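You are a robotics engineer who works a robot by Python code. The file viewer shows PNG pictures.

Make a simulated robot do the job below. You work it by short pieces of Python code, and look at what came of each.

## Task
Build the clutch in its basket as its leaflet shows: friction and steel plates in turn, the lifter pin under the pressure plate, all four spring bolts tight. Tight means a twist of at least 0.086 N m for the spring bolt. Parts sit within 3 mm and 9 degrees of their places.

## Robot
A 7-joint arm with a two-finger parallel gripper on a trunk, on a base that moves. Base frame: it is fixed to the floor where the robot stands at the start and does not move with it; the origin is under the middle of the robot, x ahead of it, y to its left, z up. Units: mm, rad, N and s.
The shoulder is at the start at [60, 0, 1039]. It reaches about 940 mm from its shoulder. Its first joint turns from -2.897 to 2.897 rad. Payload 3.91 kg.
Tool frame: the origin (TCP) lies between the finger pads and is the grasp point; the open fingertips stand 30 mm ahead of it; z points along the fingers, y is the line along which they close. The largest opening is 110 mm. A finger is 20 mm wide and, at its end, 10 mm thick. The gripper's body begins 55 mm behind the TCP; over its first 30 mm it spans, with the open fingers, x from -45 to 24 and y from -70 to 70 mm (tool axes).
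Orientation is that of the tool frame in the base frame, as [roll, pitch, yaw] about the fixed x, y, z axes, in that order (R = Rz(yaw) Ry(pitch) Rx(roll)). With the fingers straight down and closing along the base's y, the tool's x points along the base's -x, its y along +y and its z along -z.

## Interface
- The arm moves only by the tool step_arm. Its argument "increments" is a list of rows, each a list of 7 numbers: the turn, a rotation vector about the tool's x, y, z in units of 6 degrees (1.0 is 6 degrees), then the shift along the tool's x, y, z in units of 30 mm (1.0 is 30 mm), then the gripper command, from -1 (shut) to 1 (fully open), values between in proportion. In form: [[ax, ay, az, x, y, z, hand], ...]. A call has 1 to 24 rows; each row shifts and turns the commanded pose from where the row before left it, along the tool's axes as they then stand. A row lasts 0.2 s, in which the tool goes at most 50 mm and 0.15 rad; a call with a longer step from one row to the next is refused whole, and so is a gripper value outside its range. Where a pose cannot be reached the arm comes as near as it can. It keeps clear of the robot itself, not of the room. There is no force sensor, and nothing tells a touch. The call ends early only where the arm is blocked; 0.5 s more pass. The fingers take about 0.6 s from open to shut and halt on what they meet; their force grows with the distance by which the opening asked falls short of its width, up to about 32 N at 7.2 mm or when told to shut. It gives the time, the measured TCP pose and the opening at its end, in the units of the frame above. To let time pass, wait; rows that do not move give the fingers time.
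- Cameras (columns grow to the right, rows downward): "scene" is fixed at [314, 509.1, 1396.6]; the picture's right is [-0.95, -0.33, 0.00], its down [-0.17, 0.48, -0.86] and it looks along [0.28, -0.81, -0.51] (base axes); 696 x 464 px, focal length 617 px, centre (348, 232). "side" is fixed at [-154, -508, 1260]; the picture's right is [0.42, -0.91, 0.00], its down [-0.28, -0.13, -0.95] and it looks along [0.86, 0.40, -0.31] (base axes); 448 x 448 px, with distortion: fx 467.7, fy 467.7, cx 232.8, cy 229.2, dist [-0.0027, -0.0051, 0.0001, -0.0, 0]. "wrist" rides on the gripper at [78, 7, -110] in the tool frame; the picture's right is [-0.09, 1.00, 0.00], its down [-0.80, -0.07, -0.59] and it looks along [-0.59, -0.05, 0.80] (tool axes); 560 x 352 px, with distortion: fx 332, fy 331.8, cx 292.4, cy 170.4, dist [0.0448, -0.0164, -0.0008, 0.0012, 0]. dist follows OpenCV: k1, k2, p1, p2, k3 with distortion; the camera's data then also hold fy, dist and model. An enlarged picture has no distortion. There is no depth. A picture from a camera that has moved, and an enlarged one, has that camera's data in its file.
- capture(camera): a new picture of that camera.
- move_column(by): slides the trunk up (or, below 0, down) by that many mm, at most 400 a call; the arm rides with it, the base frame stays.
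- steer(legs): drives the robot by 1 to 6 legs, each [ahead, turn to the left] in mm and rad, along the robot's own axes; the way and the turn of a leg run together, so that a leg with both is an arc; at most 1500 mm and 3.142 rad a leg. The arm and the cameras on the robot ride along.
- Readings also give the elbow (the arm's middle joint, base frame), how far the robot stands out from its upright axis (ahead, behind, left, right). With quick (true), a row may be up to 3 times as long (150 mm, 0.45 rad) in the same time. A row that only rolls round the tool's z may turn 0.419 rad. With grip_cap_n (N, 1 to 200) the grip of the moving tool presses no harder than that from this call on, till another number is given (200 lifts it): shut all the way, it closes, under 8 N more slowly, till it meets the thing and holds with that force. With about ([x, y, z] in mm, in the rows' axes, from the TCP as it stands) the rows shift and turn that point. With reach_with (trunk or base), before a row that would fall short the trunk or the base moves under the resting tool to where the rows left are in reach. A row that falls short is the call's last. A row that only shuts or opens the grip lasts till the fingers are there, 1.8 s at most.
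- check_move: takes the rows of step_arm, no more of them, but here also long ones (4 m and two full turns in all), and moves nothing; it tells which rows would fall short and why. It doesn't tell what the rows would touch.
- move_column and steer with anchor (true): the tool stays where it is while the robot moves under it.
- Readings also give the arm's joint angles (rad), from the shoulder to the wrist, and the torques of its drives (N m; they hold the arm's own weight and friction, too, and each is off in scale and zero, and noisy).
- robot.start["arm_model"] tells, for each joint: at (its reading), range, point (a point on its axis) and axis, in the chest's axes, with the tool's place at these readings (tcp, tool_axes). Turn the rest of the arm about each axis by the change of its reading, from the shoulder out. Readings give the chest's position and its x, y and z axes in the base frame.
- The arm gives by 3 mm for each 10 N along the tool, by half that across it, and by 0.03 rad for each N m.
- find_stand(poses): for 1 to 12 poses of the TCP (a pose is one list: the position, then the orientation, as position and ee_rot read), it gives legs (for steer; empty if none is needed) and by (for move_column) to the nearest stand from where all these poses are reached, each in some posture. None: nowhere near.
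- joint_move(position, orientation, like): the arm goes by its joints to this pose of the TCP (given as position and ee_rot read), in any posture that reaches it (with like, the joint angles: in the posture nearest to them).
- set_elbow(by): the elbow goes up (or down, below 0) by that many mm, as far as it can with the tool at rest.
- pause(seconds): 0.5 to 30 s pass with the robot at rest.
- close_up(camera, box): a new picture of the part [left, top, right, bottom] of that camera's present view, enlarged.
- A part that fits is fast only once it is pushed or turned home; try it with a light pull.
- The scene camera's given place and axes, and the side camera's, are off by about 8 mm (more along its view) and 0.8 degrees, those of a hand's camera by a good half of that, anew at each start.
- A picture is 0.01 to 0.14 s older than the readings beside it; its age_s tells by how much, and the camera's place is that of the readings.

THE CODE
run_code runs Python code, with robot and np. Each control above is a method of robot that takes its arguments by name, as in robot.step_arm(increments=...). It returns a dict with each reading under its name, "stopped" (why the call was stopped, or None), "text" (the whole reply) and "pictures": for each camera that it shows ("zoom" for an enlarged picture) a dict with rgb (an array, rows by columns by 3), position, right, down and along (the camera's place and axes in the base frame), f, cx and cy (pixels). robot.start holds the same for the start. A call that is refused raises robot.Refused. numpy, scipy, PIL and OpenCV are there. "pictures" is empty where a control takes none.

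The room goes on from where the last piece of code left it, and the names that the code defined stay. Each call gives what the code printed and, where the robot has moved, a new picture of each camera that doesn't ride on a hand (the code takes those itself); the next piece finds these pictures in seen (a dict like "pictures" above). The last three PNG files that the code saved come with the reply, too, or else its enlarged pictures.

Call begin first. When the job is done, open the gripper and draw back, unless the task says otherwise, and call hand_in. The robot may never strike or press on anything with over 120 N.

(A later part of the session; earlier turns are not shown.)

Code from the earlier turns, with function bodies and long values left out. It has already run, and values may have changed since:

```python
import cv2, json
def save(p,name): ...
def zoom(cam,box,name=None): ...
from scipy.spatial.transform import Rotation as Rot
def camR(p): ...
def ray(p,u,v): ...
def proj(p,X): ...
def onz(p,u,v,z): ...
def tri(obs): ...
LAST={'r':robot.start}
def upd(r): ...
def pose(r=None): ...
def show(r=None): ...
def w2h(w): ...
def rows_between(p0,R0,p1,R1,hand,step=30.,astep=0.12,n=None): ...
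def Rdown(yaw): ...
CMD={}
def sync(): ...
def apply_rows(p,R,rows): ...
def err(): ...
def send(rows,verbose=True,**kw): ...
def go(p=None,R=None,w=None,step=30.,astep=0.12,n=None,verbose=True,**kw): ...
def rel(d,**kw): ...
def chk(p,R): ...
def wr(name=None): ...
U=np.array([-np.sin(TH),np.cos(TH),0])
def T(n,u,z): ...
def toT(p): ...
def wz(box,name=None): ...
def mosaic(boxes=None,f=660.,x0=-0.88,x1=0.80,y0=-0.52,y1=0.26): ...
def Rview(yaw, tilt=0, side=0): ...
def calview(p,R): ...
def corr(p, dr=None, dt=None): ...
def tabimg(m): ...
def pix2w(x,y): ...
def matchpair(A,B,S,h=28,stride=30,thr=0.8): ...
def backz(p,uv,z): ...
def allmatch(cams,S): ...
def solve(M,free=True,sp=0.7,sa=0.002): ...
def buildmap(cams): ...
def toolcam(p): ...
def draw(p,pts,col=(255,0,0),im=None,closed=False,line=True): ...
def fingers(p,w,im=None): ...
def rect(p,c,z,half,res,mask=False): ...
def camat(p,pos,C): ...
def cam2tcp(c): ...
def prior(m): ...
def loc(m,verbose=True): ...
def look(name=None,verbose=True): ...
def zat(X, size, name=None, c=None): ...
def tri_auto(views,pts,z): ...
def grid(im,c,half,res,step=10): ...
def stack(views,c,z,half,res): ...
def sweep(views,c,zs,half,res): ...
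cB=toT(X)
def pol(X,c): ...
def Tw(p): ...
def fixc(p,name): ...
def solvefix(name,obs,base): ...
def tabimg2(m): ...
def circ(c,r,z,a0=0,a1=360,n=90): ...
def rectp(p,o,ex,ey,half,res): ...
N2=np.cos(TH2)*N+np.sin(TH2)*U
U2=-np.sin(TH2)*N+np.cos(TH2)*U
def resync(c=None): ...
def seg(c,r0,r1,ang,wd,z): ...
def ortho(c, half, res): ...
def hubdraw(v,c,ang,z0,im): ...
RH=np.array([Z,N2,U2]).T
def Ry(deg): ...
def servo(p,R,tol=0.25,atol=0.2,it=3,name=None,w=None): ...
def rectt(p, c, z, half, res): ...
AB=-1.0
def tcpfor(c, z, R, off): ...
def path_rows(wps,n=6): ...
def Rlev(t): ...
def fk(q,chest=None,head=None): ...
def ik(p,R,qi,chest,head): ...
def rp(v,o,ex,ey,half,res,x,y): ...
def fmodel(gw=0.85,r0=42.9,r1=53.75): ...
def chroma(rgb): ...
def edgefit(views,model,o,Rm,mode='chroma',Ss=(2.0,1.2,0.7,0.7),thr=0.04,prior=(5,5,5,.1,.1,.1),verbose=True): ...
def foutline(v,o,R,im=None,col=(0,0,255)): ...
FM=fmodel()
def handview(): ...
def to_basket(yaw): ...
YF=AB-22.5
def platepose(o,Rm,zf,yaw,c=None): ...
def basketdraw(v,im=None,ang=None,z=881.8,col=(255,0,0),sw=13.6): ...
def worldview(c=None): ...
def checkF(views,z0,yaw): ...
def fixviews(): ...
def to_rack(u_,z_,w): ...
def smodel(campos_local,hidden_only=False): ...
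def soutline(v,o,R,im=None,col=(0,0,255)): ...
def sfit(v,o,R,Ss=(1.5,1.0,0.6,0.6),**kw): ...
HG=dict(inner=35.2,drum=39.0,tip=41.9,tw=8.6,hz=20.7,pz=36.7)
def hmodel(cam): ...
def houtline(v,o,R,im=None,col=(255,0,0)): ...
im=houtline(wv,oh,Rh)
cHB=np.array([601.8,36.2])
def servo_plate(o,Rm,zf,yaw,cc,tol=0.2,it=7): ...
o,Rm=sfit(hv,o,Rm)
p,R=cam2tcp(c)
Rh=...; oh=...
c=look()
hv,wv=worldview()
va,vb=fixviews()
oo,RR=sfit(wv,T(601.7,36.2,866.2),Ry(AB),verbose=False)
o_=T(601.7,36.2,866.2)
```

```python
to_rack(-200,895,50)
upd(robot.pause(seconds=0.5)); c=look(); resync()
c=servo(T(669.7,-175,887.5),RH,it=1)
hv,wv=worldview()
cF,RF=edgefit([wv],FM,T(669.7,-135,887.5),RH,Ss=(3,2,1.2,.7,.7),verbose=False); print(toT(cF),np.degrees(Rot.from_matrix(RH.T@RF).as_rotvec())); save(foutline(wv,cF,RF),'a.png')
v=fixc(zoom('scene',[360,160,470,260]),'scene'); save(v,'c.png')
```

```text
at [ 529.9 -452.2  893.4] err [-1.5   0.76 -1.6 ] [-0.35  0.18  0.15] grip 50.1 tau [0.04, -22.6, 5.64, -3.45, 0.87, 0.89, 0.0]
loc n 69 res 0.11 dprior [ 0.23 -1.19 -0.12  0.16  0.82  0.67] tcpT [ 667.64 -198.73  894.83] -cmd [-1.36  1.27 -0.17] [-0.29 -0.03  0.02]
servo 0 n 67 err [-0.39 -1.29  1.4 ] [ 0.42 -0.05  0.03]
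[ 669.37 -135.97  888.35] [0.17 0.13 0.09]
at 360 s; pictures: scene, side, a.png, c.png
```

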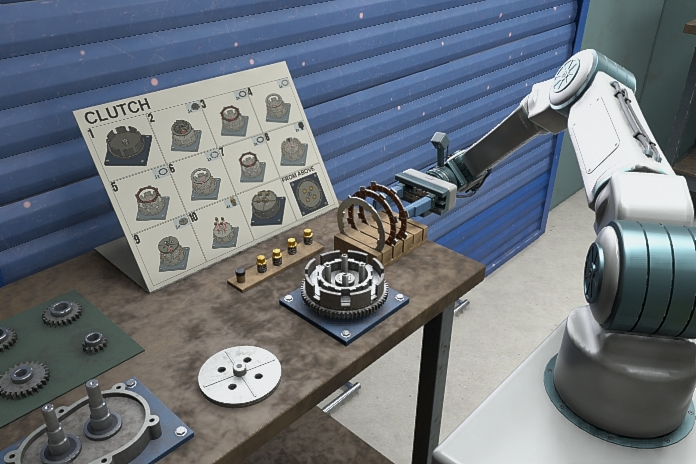

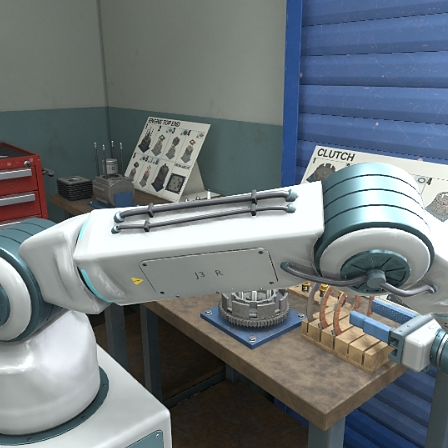

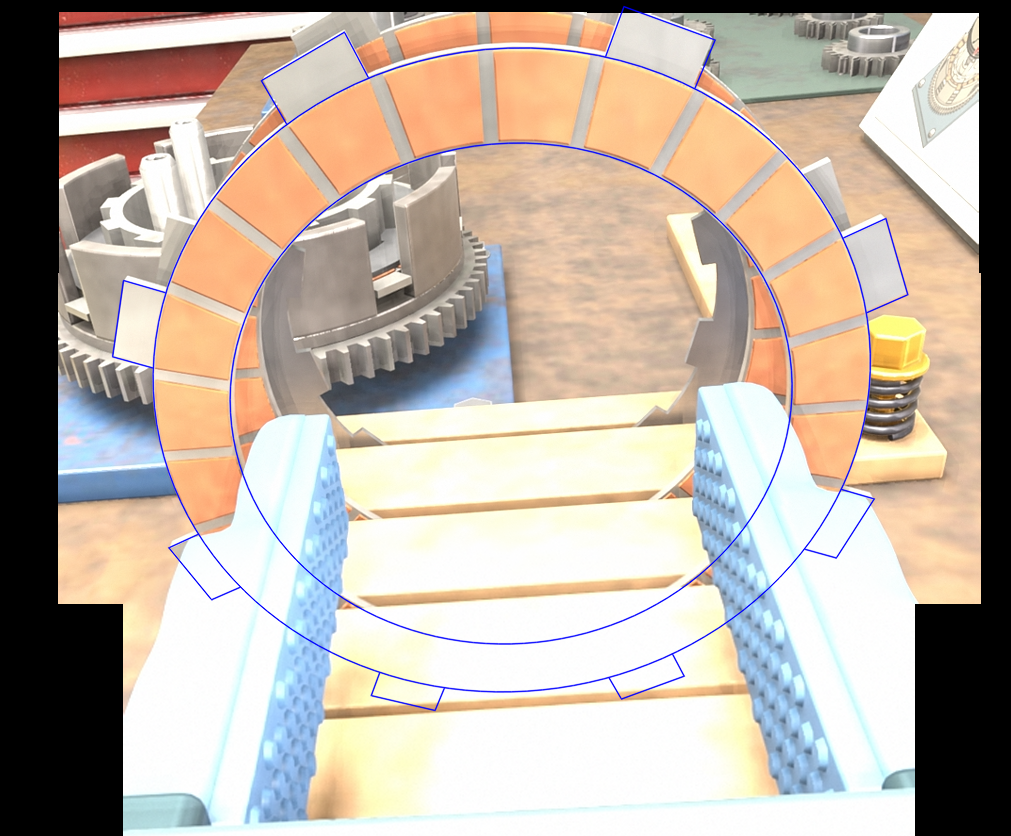

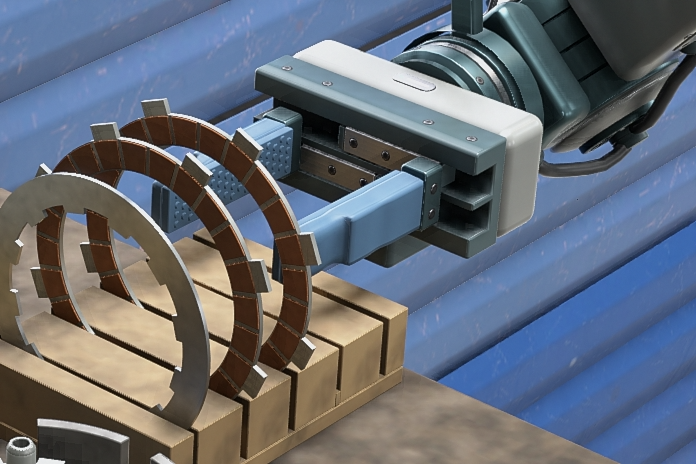

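```python
def insert(cW,RW,depth,fitf,it=3):
    # bring the tool so that the plate's near face is at tool z=depth, using the hand camera's fit
    go(cW-RW[:,2]*depth,RW,step=8,verbose=False); o=np.array([0,0,depth]); Rm=np.eye(3)
    for k in range(it):
        upd(robot.pause(seconds=0.5)); hv=handview(); o,Rm=fitf(hv,o,Rm); d=o-np.array([0,0,depth])
        if np.abs(d).max()<0.6 or k==it-1: break
        go(CMD['p']+CMD['R']@d*0.7,verbose=False)
    return hv,o,Rm
ffit=lambda v,o,R: edgefit([v],FM,o,R)
hv,o,Rm=insert(cF,RH,23.2,ffit)
vb=fixc(zoom('side',[340,290,440,390]),'side'); v=fixc(zoom('scene',[360,160,470,260]),'scene')
p,R=pose()
def boxdraw(v,p,R,lo,hi,im=None,col=(255,0,0)):
    import itertools
    cs=[np.array(c_) for c_ in itertools.product(*zip(lo,hi))]
    for a,b in itertools.combinations(cs,2):
        if (a!=b).sum()==1: im=draw(v,np.array([a,b])@R.T+p,col,im)
    return im
save(np.hstack([boxdraw(v,p,R,(-45,-70,-85),(24,70,-55))[:448],boxdraw(vb,p,R,(-45,-70,-85),(24,70,-55))]),'b.png')
go(w=58,n=3); go(w=70,n=4); go(w=75,n=2)
rel([0,0,10],step=4); rel([0,0,25],step=6); rel([0,0,15],step=10)
hv=handview(); o,Rm=ffit(hv,o,Rm); save(foutline(hv,o,Rm),'a.png')
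```

```text
fit n 170 inl 159 med 0.049 o [-0.33 -0.46 23.22] rot [ 0.17 -0.03 -0.23]
at [ 547.8 -416.3  887.5] err [-0.05 -0.71 -0.85] [ 0.21  0.4  -0.14] grip 58.1 tau [-0.32, -21.79, 5.95, -3.2, 0.81, 0.91, -0.01]
at [ 547.5 -415.5  887.3] err [-0.35  0.09 -1.05] [0.15 0.3  0.04] grip 66.4 tau [-0.34, -22.03, 5.94, -3.39, 0.85, 0.94, -0.03]
at [ 547.5 -415.6  887.3] err [-0.35 -0.01 -1.05] [0.19 0.34 0.04] grip 67.7 tau [-0.19, -21.73, 5.76, -3.23, 0.77, 0.85, -0.03]
at [ 547.8 -417.2  896.5] err [-0.05 -1.61 -1.85] [0.19 0.4  0.04] grip 67.7 tau [-0.14, -21.95, 5.99, -3.23, 0.93, 0.91, -0.03]
at [ 548.3 -416.5  922.3] err [ 0.45 -0.91 -1.05] [ 0.13  0.31 -0.14] grip 67.7 tau [-0.39, -21.34, 6.05, -3.66, 0.9, 1.03, 0.03]
at [ 548.4 -416.   937.1] err [ 0.55 -0.41 -1.25] [ 0.19  0.47 -0.02] grip 67.7 tau [0.04, -21.67, 6.3, -3.6, 0.97, 0.87, -0.03]
fit n 228 inl 208 med 0.050 o [-0.05 -0.06 22.61] rot [ 0.16 -0.23 -0.33]
at 377 s; pictures: scene, side, b.png, a.png
```

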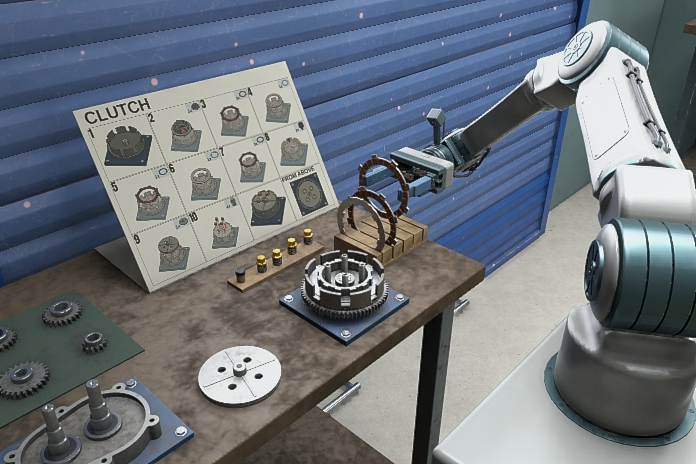

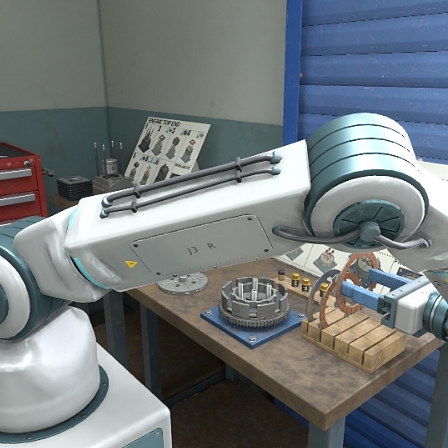

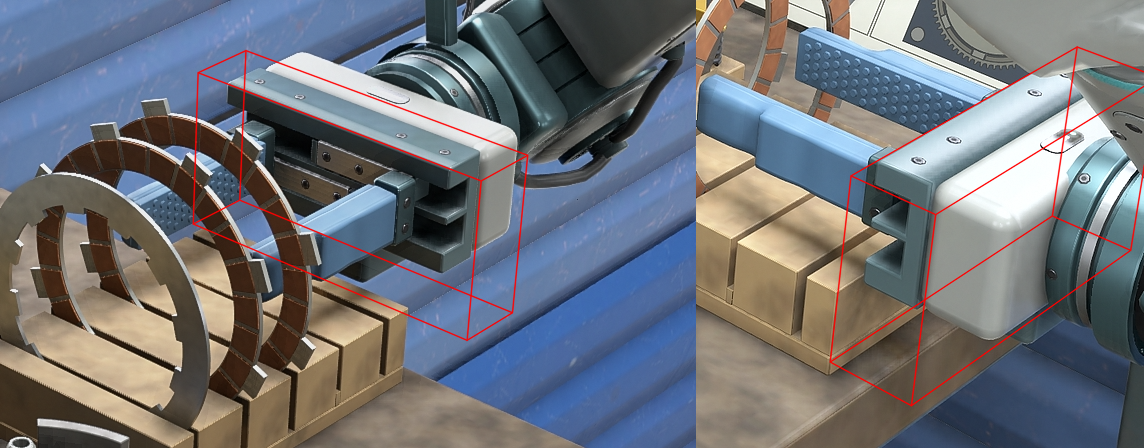

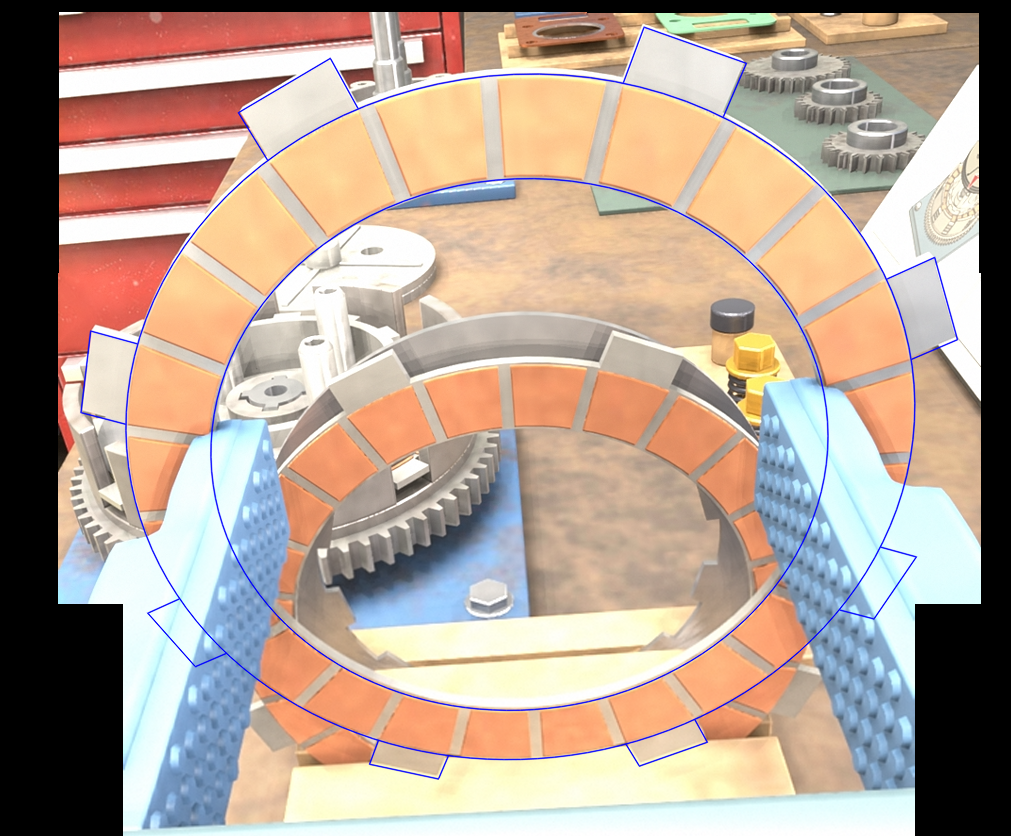

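```python
def to_basket(yaw):
    p=toT(CMD['p'])
    go(T(660,min(p[1],-175),1035),Rlev(80),step=15,astep=0.06,verbose=False)
    go(T(630,-140,1040),Rlev(45),step=15,astep=0.06,verbose=False)
    go(T(605,-50,1030),Rlev(0),step=20,astep=0.07,verbose=False)
    go(T(602,36,960),Ry(yaw),step=20,astep=0.08)
def servo_plate(o,Rm,zf,yaw,cc,tol=0.25,it=8):
    p,R=platepose(o,Rm,zf,yaw,cc); go(p,R,step=15,verbose=False)
    for k in range(it):
        upd(robot.pause(seconds=0.5)); c=look(verbose=False); pp,RR=cam2tcp(c); resync(c)
        e=toT(pp+RR@o)-np.array([cc[0],cc[1],zf]); rv=Rot.from_matrix(RR@R.T).as_rotvec(); a=toT(np.degrees(rv))
        print('plate err',e,a,'n',c['nloc'])
        if (np.hypot(*e[:2])<tol and abs(e[2])<0.7 and np.abs(a).max()<0.35) or k==it-1: break
        g=0.65; ga=np.where(np.abs(a)>0.25,0.6,0.0); dR=Rot.from_rotvec(-T(*np.radians(a*ga))).as_matrix()
        R2=dR@RR; go(pp+RR@o-T(*(e*g))-R2@o,R2,verbose=False)
    return c
to_basket(YF)
upd(robot.pause(seconds=0.5)); c=look(); resync(); hv=handview(); o,Rm=ffit(hv,o,Rm)
cFB=np.array([601.85,36.2])
c=servo_plate(o,Rm,892,YF,cFB,tol=0.6,it=2)
c=servo_plate(o,Rm,878.2+30-o[2],YF,cFB)
hv,wv=worldview(); o,Rm=ffit(hv,o,Rm); save(basketdraw(wv),'a.png')
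p,R=cam2tcp(c); print('plate',toT(p+R@o),'tips',p[2]-30)
v=fixc(zoom('scene',[295,235,395,310]),'scene'); save(v,'b.png')
```

```text
at [ 569.2 -211.7  956.2] err [ 3.87 -1.7  -3.8 ] [-0.17  0.36 -0.35] grip 67.7 tau [0.01, -12.37, 2.38, -5.51, 0.09, 0.05, -0.05]
loc n 204 res 0.06 dprior [ 1.68  1.87 -0.48  0.21  0.28 -0.19] tcpT [605.35  35.24 957.92] -cmd [ 3.35 -0.76 -2.08] [-0.26  0.3  -0.43]
fit n 236 inl 190 med 0.060 o [-0.07 -0.03 22.71] rot [ 0.16 -0.01 -0.39]
plate err [-0.95  1.28  0.91] [-0.05  0.01  0.47] n 213
plate err [-0.26  0.63  0.68] [-0.08 -0.03 -0.03] n 153
plate err [-1.06 -0.19 -0.56] [-0.07  0.03 -0.06] n 151
plate err [-0.31 -0.8  -0.76] [-0.07  0.04 -0.04] n 209
plate err [ 0.43 -0.08  0.09] [-0.06  0.02 -0.04] n 192
plate err [ 0.4 -0.1  0.1] [-0.06  0.02 -0.04] n 157
plate err [ 0.44 -0.09  0.1 ] [-0.06  0.03 -0.04] n 208
plate err [-0.2  -0.69 -0.1 ] [-0.07  0.04 -0.04] n 209
plate err [ 0.48 -0.01  0.74] [-0.05  0.   -0.06] n 103
plate err [ 0.35  0.19 -0.3 ] [-0.07  0.02 -0.06] n 129
fit n 235 inl 189 med 0.054 o [-0.08 -0.02 22.73] rot [ 0.12 -0.07 -0.4 ]
plate [602.21  36.38 885.17] tips 877.895531133822
at 452 s; pictures: scene, side, a.png, b.png
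```

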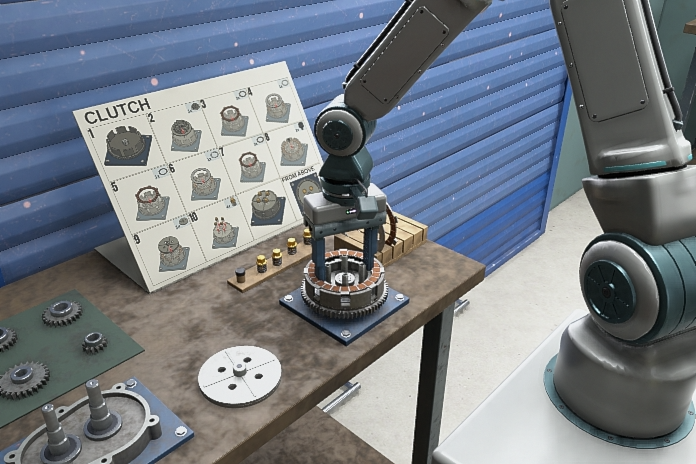

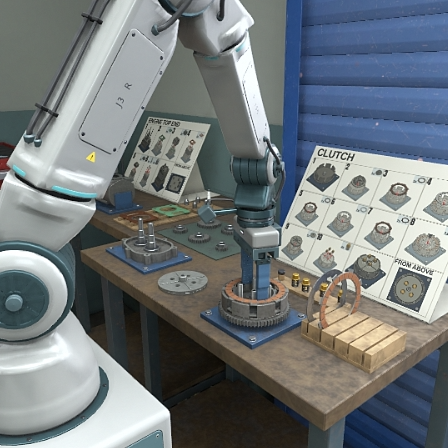

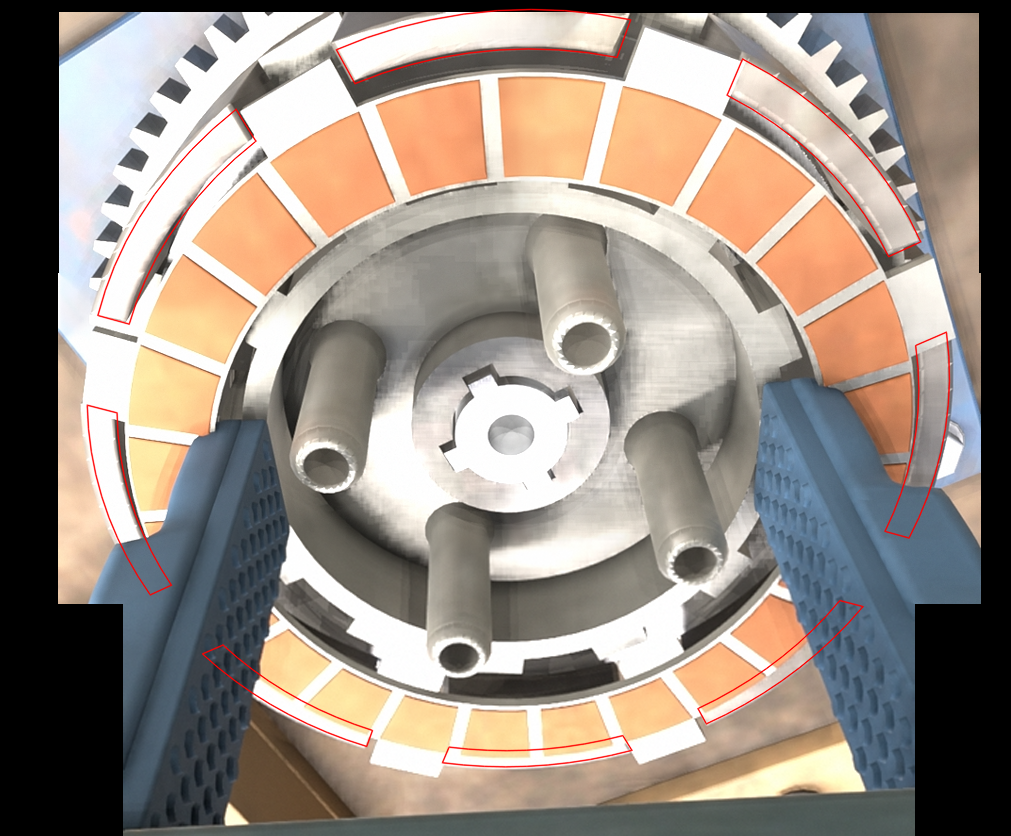

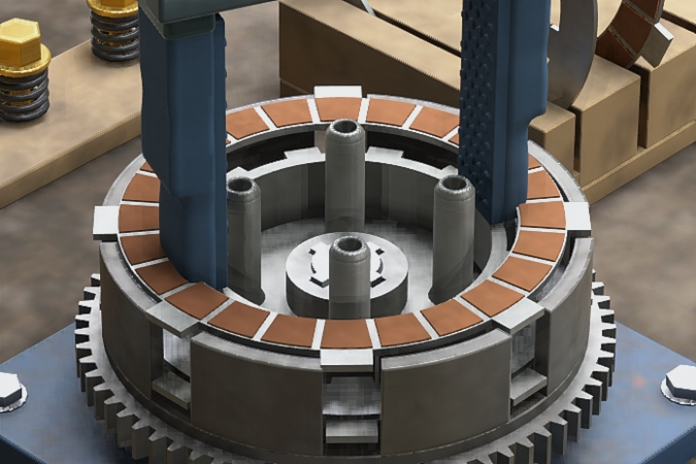

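```python
go(w=60.5,n=5)
rel([0,0,30],step=8); upd(robot.pause(seconds=0.5)); c=look(); resync()
hv,wv=worldview(); va,vb=fixviews()
oo,RR=checkF([wv,va,vb],869.4,YF); save(foutline(wv,oo,RR),'a.png')
save(np.hstack([va['rgb'][:448],vb['rgb']]),'b.png')
```

```text
at [ 565.1 -210.   908.3] err [-0.52 -0.32  0.4 ] [ 0.04 -0.2   0.1 ] grip 60.7 tau [-0.22, -12.75, 2.39, -4.48, 0.01, 0.01, 0.0]
at [ 564.  -209.5  938. ] err [-1.62  0.18  0.1 ] [ 0.04 -0.2   0.1 ] grip 60.7 tau [-0.19, -11.54, 2.48, -5.27, 0.06, 0.09, -0.03]
loc n 252 res 0.06 dprior [ 1.28  0.81 -0.68 -0.08  0.18  0.46] tcpT [600.74  36.26 938.04] -cmd [-1.4  -0.14  0.15] [ 0.16 -0.15  0.03]
plate top at [601.5   36.04 868.86] d [-0.46 -0.18] rot [ 0.01 -1.05 -0.38]
at 458 s; pictures: scene, side, a.png, b.png
```

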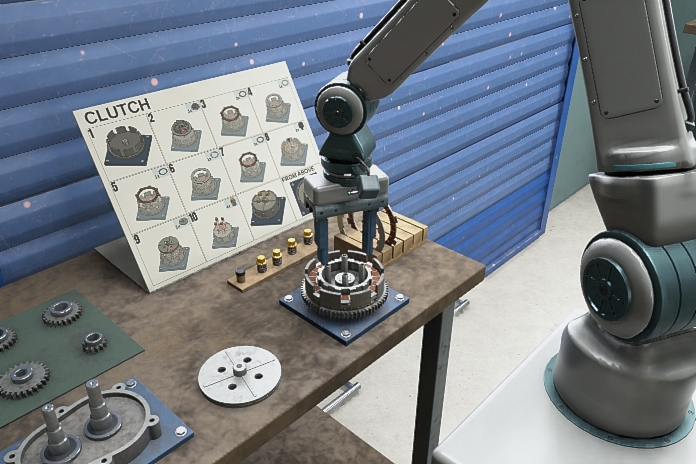

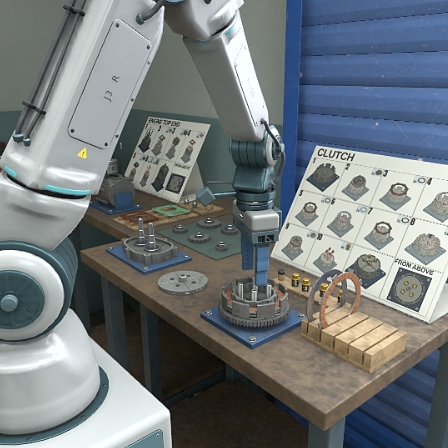

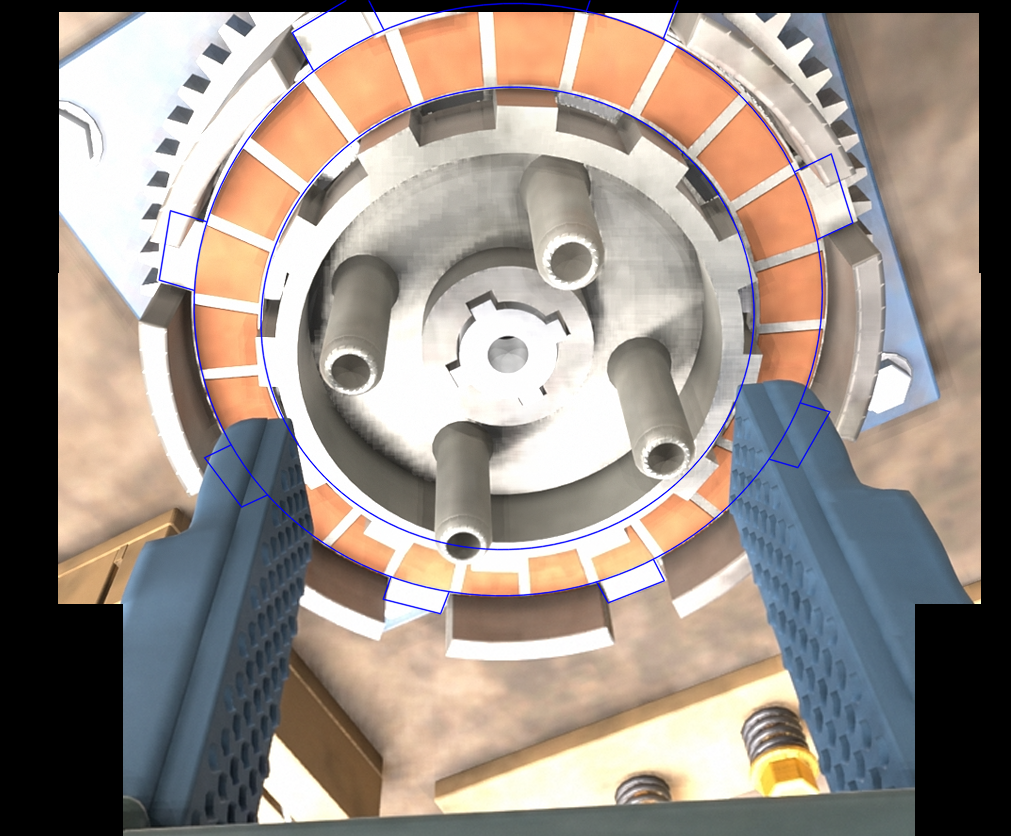

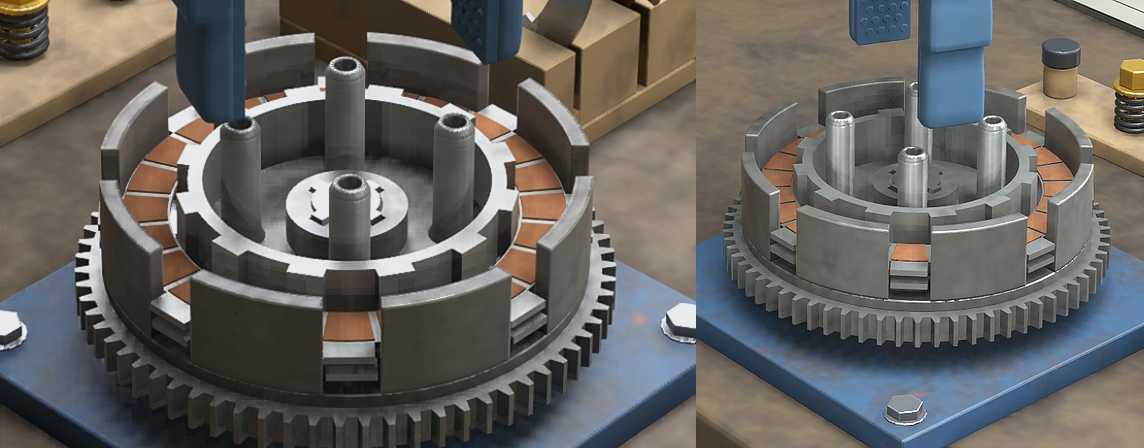

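```python
go(T(602,20,1010),Ry(-1),w=14,verbose=False)
go(T(650,-150,1020),Ry(-1),verbose=False); upd(robot.pause(seconds=0.5)); c=look(); resync()
z1=zat(T(670,-162,854),75)
im1=grid(rectp(z1,T(669,-162,854),-U2,N2,(45,55),0.12),0,(55,45),0.12)
go(T(670,-78,1000),Ry(-1),verbose=False); upd(robot.pause(seconds=0.5)); c=look('b.png'); resync()
z2_=zat(T(670,-90,890),90)
im2=grid(rectp(z2_,T(670,-90,854),-U2,N2,(45,55),0.12),0,(55,45),0.12)
save(np.hstack([im2,im1]),'a.png')
```

```text
loc n 42 res 0.08 dprior [ 0.    0.05  0.19  0.24  0.3  -0.04] tcpT [ 649.4  -151.78 1018.72] -cmd [-0.6  -1.78 -1.28] [ 0.21 -0.2  -0.22]
loc n 83 res 0.06 dprior [-0.    0.93  0.17 -0.33  0.33 -0.16] tcpT [ 670.02  -75.95 1000.66] -cmd [0.02 2.05 0.66] [-0.19  0.18  0.17]
at 463 s; pictures: scene, side, b.png, a.png
```

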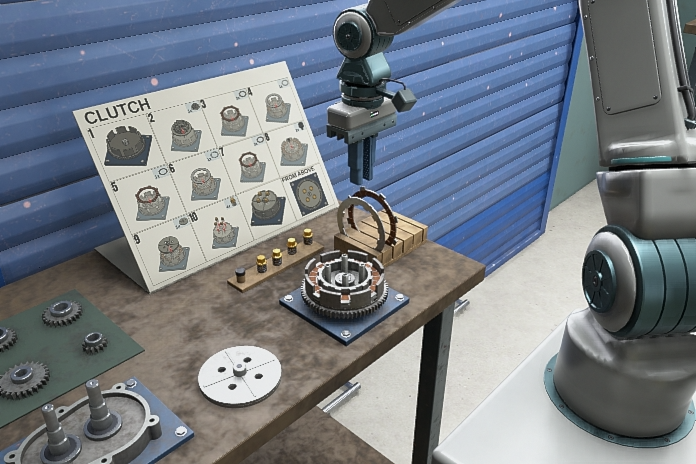

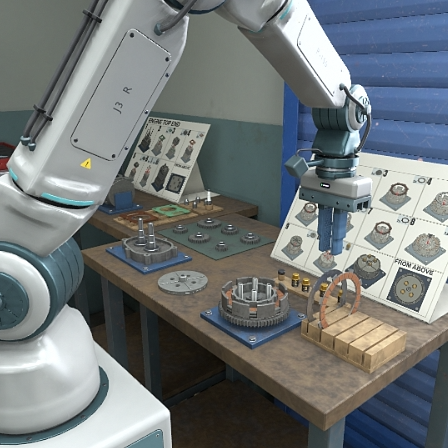

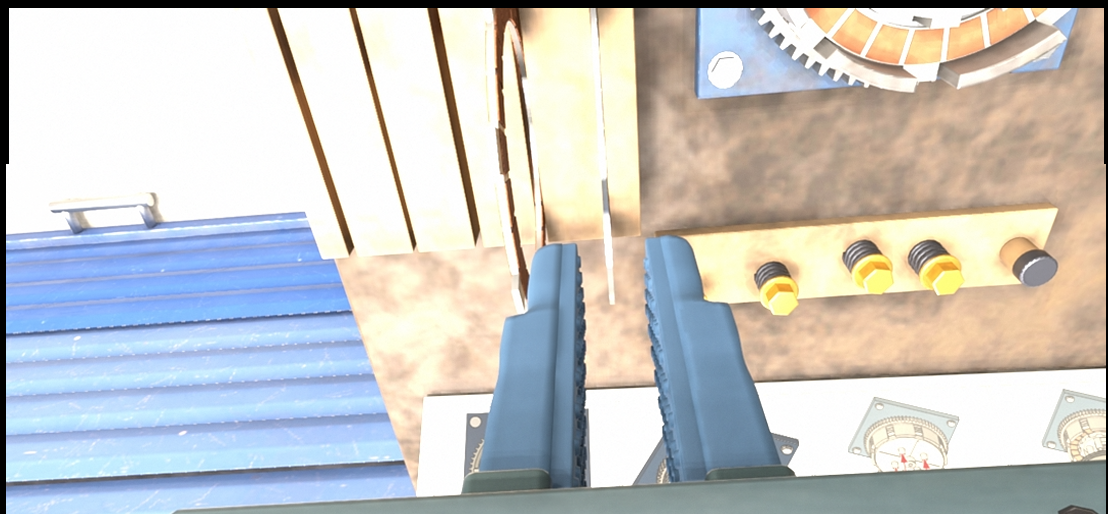

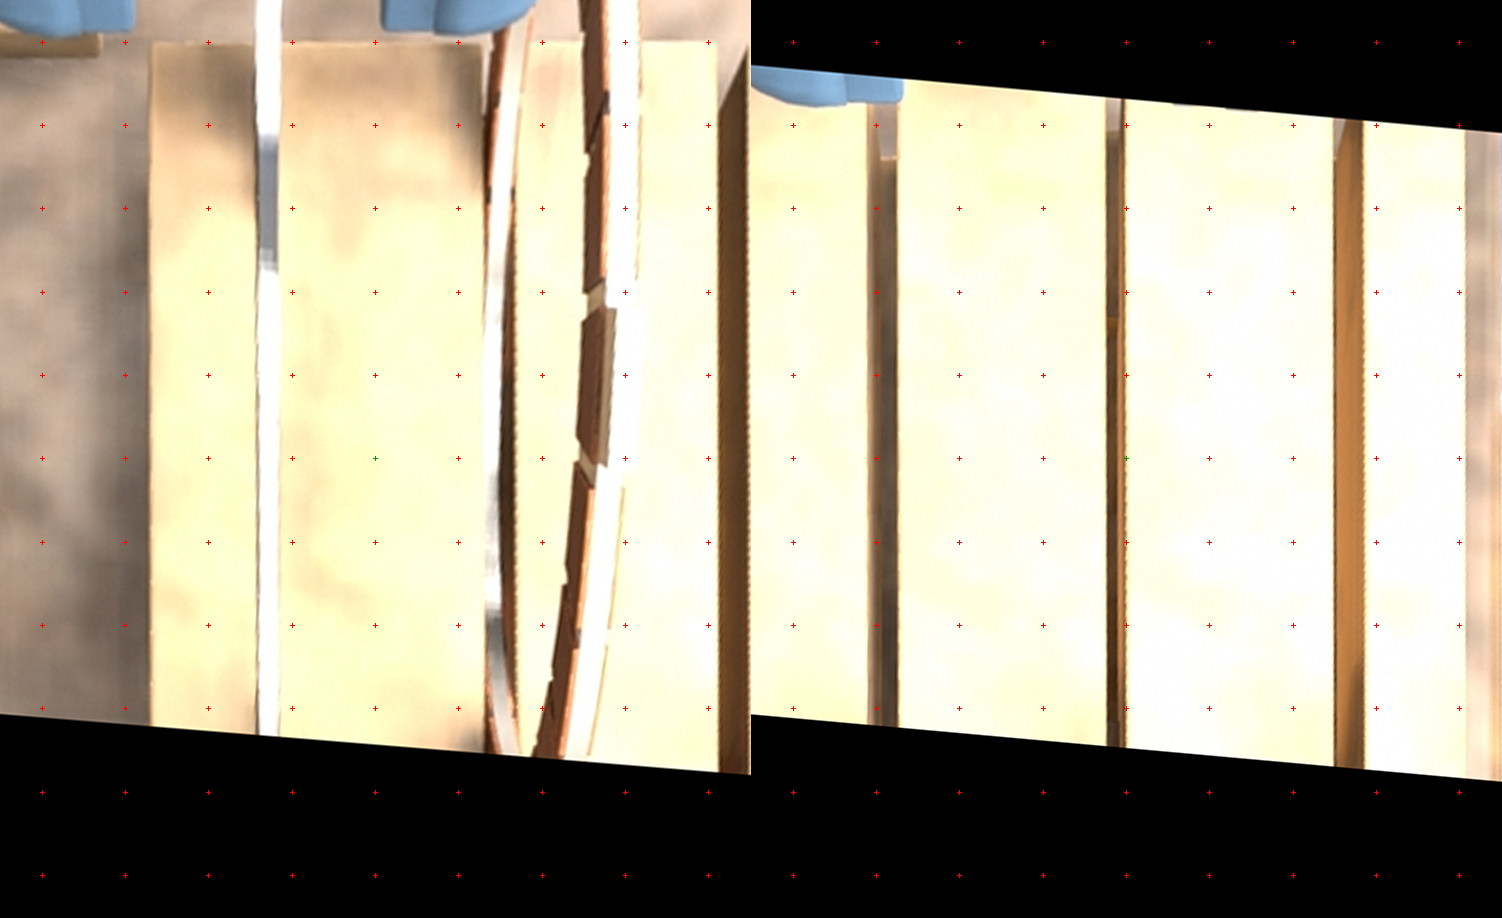

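```python
c=servo(T(670.3,-77.2,975),Ry(-1),it=2,tol=0.4,atol=0.4)
go(T(670.3,-77.2,952),step=8); upd(robot.pause(seconds=0.5)); c=look('a.png')
v=fixc(zoom('scene',[325,165,425,260]),'scene'); save(v,'b.png')
```

```text
servo 0 n 73 err [ 0.62 -0.2  -0.53] [ 0.18 -0.12  0.23]
servo 1 n 72 err [0.43 0.56 0.45] [-0.11  0.3  -0.27]
at [ 582.3 -342.7  951.5] err [ 0.16 -1.57 -0.5 ] [ 0.07  0.08 -0.  ] grip 14.3 tau [-0.11, -15.61, 3.67, -5.54, 0.01, -0.02, 0.04]
loc n 60 res 0.07 dprior [ 0.03  0.89  0.38 -0.42  0.32 -0.03] tcpT [670.78 -78.11 952.15] -cmd [ 0.48 -0.91  0.15] [-0.02  0.08 -0.02]
at 466 s; pictures: scene, side, a.png, b.png
```

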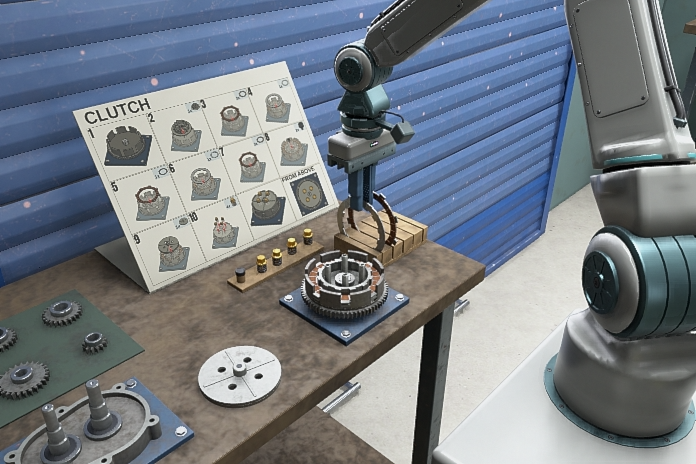

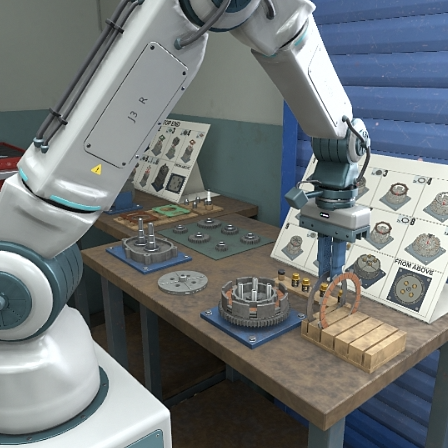

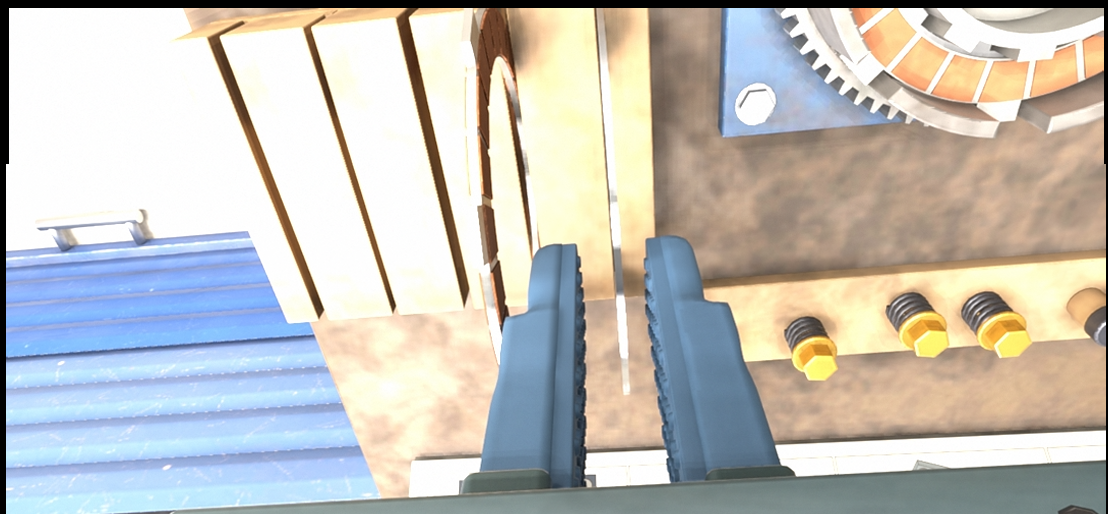

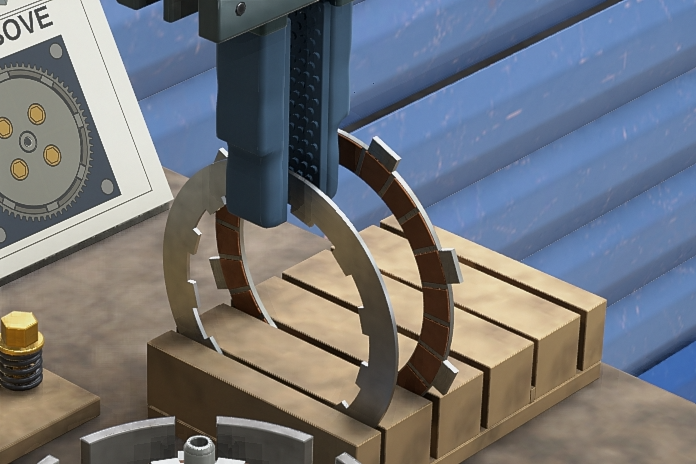

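```python
rel(U*0.7,verbose=False)
go(w=0,n=5)
rel([0,0,12],step=4); rel([0,0,23],step=8); rel([0,0,95],step=20)
go(T(668.6,-188.8,1082),step=20); go(T(668.6,-188.8,990),step=15)
upd(robot.pause(seconds=0.5)); c=look('a.png'); resync()
va=fixc(zoom('scene',[360,135,480,255]),'scene'); vb=fixc(zoom('side',[330,235,448,375]),'side')
save(np.hstack([va['rgb'][:448],vb['rgb']]),'b.png')
zz=wz([250,0,350,130]); save(cv2.resize(zz['rgb'],None,fx=2,fy=2,interpolation=cv2.INTER_CUBIC),'c.png')
```

```text
at [ 582.6 -341.6  951.6] err [ 0.17 -1.11 -0.4 ] [ 0.02 -0.02 -0.  ] grip 0.8 tau [-0.01, -14.86, 3.32, -5.42, -0.07, 0.03, 0.0]
at [ 583.1 -341.2  963.9] err [ 0.67 -0.71 -0.1 ] [ 0.13 -0.08 -0.  ] grip 0.8 tau [-0.38, -15.15, 3.4, -6.04, -0.06, 0.1, -0.01]
at [ 582.5 -341.4  987.3] err [ 0.07 -0.91  0.3 ] [ 0.02 -0.02 -0.  ] grip 0.8 tau [-0.02, -14.32, 3.34, -6.3, 0.0, 0.09, -0.03]
at [ 581.7 -342.1 1080.4] err [-0.73 -1.61 -1.6 ] [ 0.02 -0.02 -0.  ] grip 0.8 tau [0.23, -13.63, 2.94, -6.63, 0.1, 0.12, -0.04]
at [ 533.9 -443.7 1082.7] err [-1.65 -1.15  0.7 ] [ 0.02 -0.02 -0.  ] grip 0.8 tau [0.47, -14.86, 2.96, -6.65, -0.09, -0.03, -0.04]
at [ 533.2 -444.2  990.1] err [-2.35 -1.65  0.1 ] [ 0.02 -0.02 -0.  ] grip 0.8 tau [0.3, -16.09, 3.29, -5.98, -0.02, -0.05, -0.05]
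loc n 15 res 0.05 dprior [ 0.55  0.92  0.67 -0.36  0.34 -0.15] tcpT [ 667.25 -190.25  989.73] -cmd [-1.35 -1.45 -0.27] [ 0.05 -0.02  0.03]
at 476 s; pictures: scene, side, a.png, b.png, c.png
```

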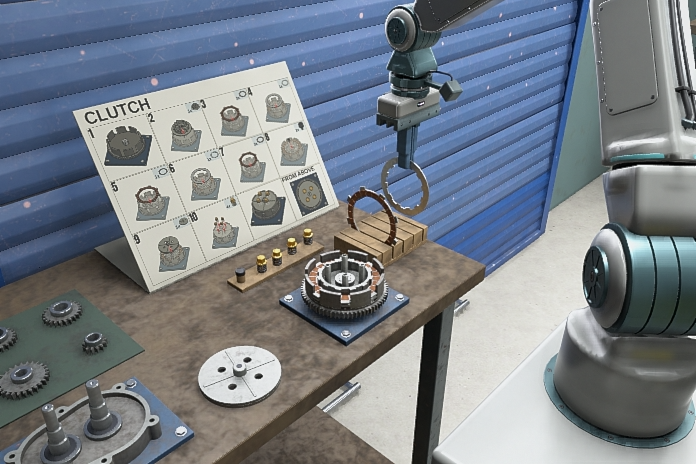

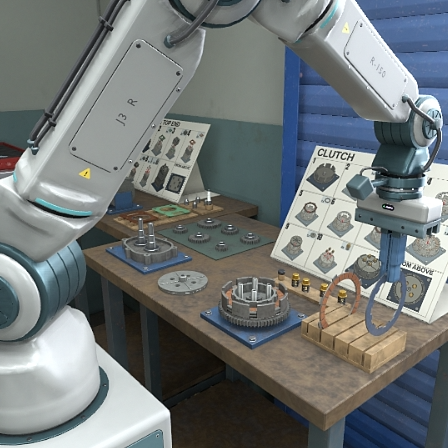

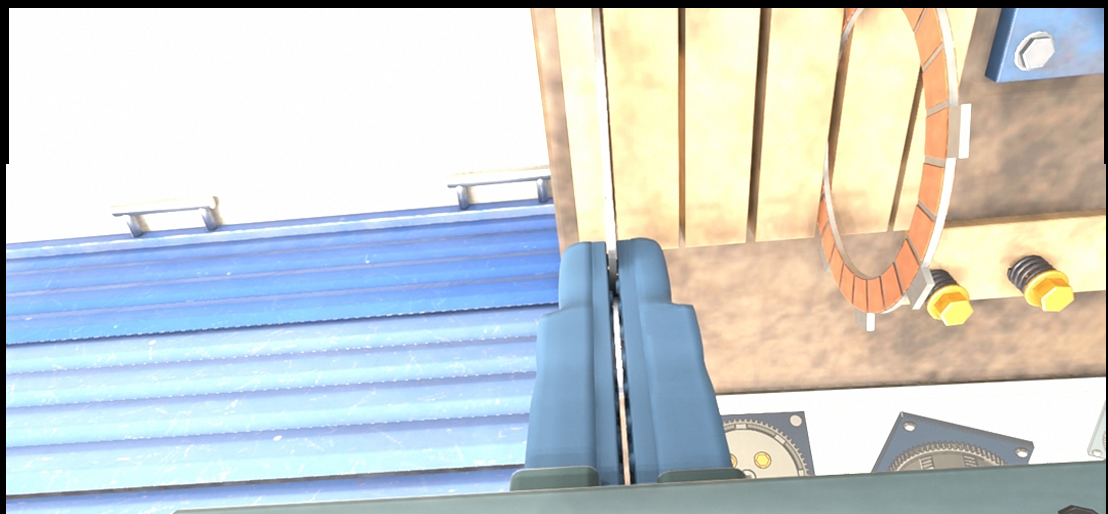

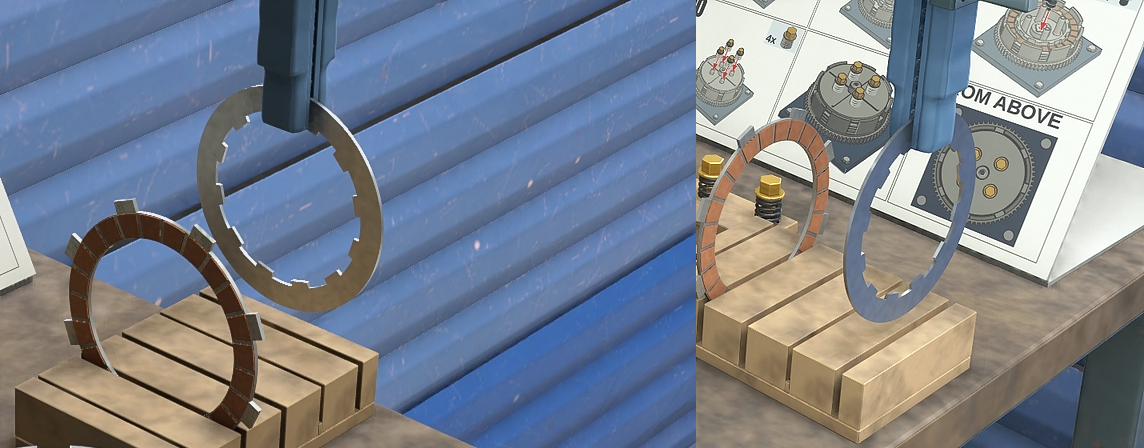

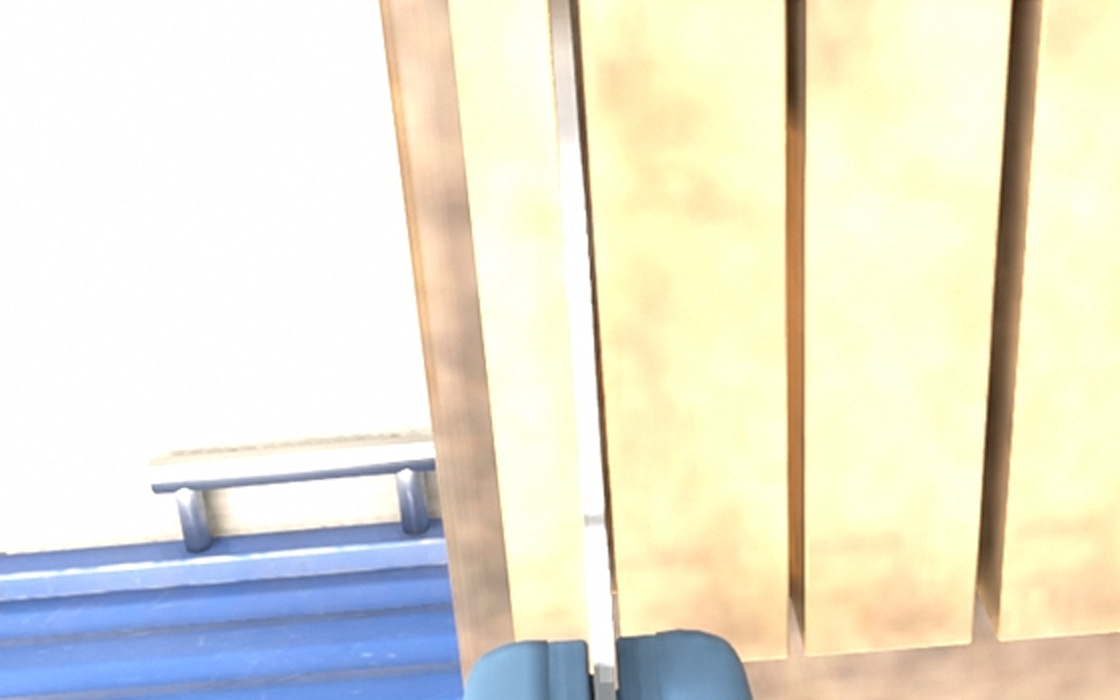

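```python
go(T(668.4,-189.0,979),step=6); upd(robot.pause(seconds=0.5)); c=look(); 
zz=wz([262,0,342,128]); zt=toolcam(zz); p,R=cam2tcp(c)
im=rectp(zt,np.array([0,0,p[2]-854]),np.array([0,1.,0]),np.array([1.,0,0]),(35,40),0.08); save(grid(im,0,(40,35),0.08,5),'a.png')
```

```text
at [ 535.9 -442.8  978.9] err [ 0.61 -0.14 -0.1 ] [ 0.03  0.12 -0.03] grip 0.8 tau [-0.72, -15.6, 3.25, -6.31, -0.08, -0.07, 0.02]
loc n 10 res 0.08 dprior [-0.49  1.53  0.04 -0.46 -0.13 -0.51] tcpT [ 669.57 -188.21  979.15] -cmd [1.17 0.79 0.15] [-0.1   0.03  0.01]
at 477 s; pictures: scene, side, a.png
```

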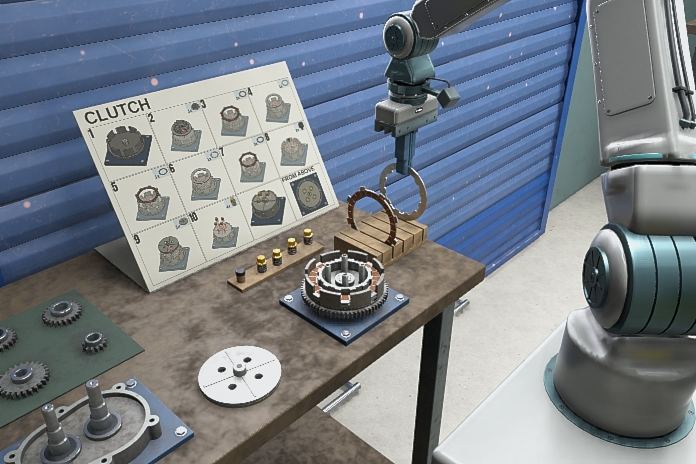

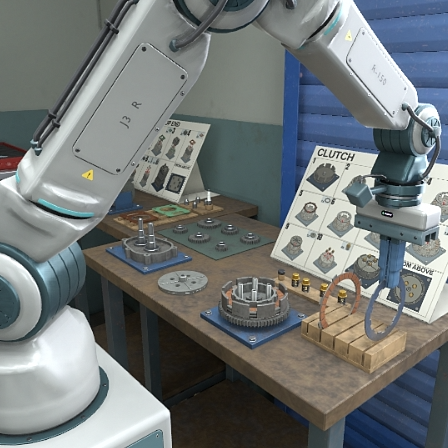

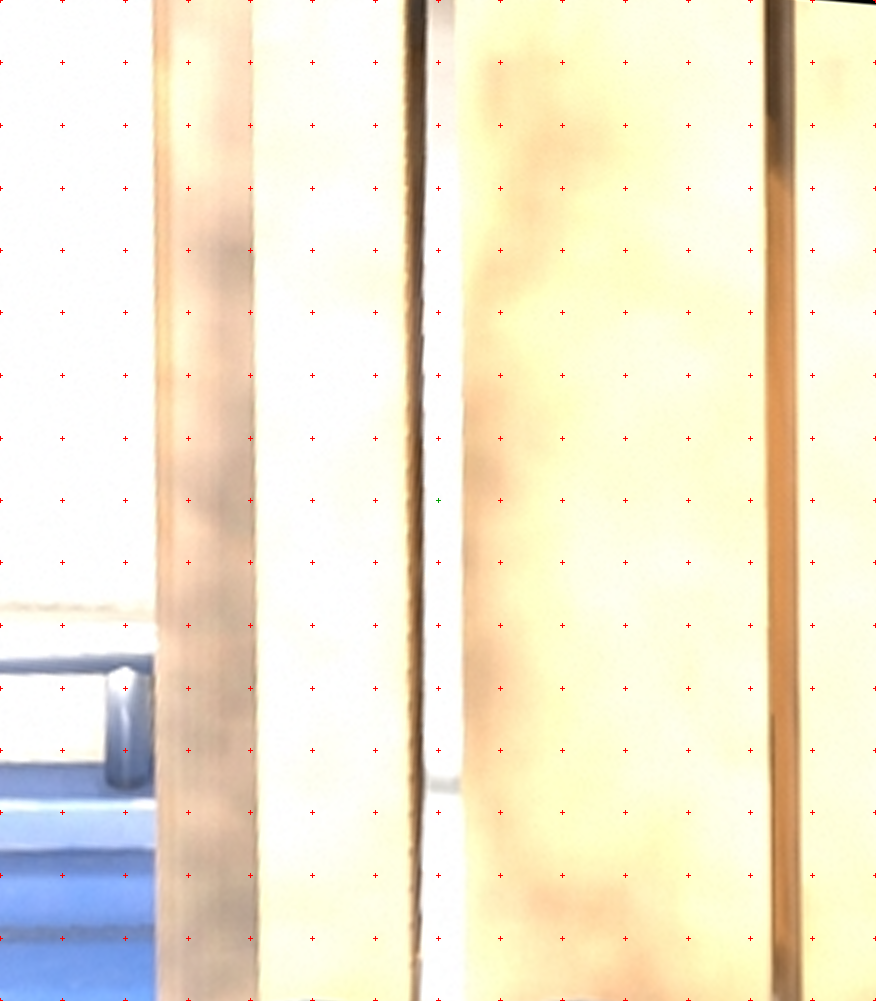

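```python
def slotview(name):
    upd(robot.pause(seconds=0.5)); p,R=pose(); zt=toolcam(wz([262,0,342,128]))
    im=rectp(zt,np.array([0,0,p[2]-854]),np.array([0,1.,0]),np.array([1.,0,0]),(35,20),0.08); save(grid(im,0,(20,35),0.08,5),name)
    g=im[150:350].astype(float).mean((0,2)); idx=np.where(g[700:]<200)[0]+700; y=(idx.mean()*0.08-35)-28.1; print('slot centre y',round(y,2)); return y
for k in range(3):
    y=slotview('a.png')
    if abs(y)<0.35: break
    rel(CMD['R'][:,1]*y*0.9+np.array([0,0,-0.5]),verbose=False)
print(LAST['r']['position'])
```

```text
slot centre y -0.62
slot centre y -0.66
slot centre y 0.94
[535.7, -444.6, 978.9]
at 480 s; pictures: scene, side, a.png
```

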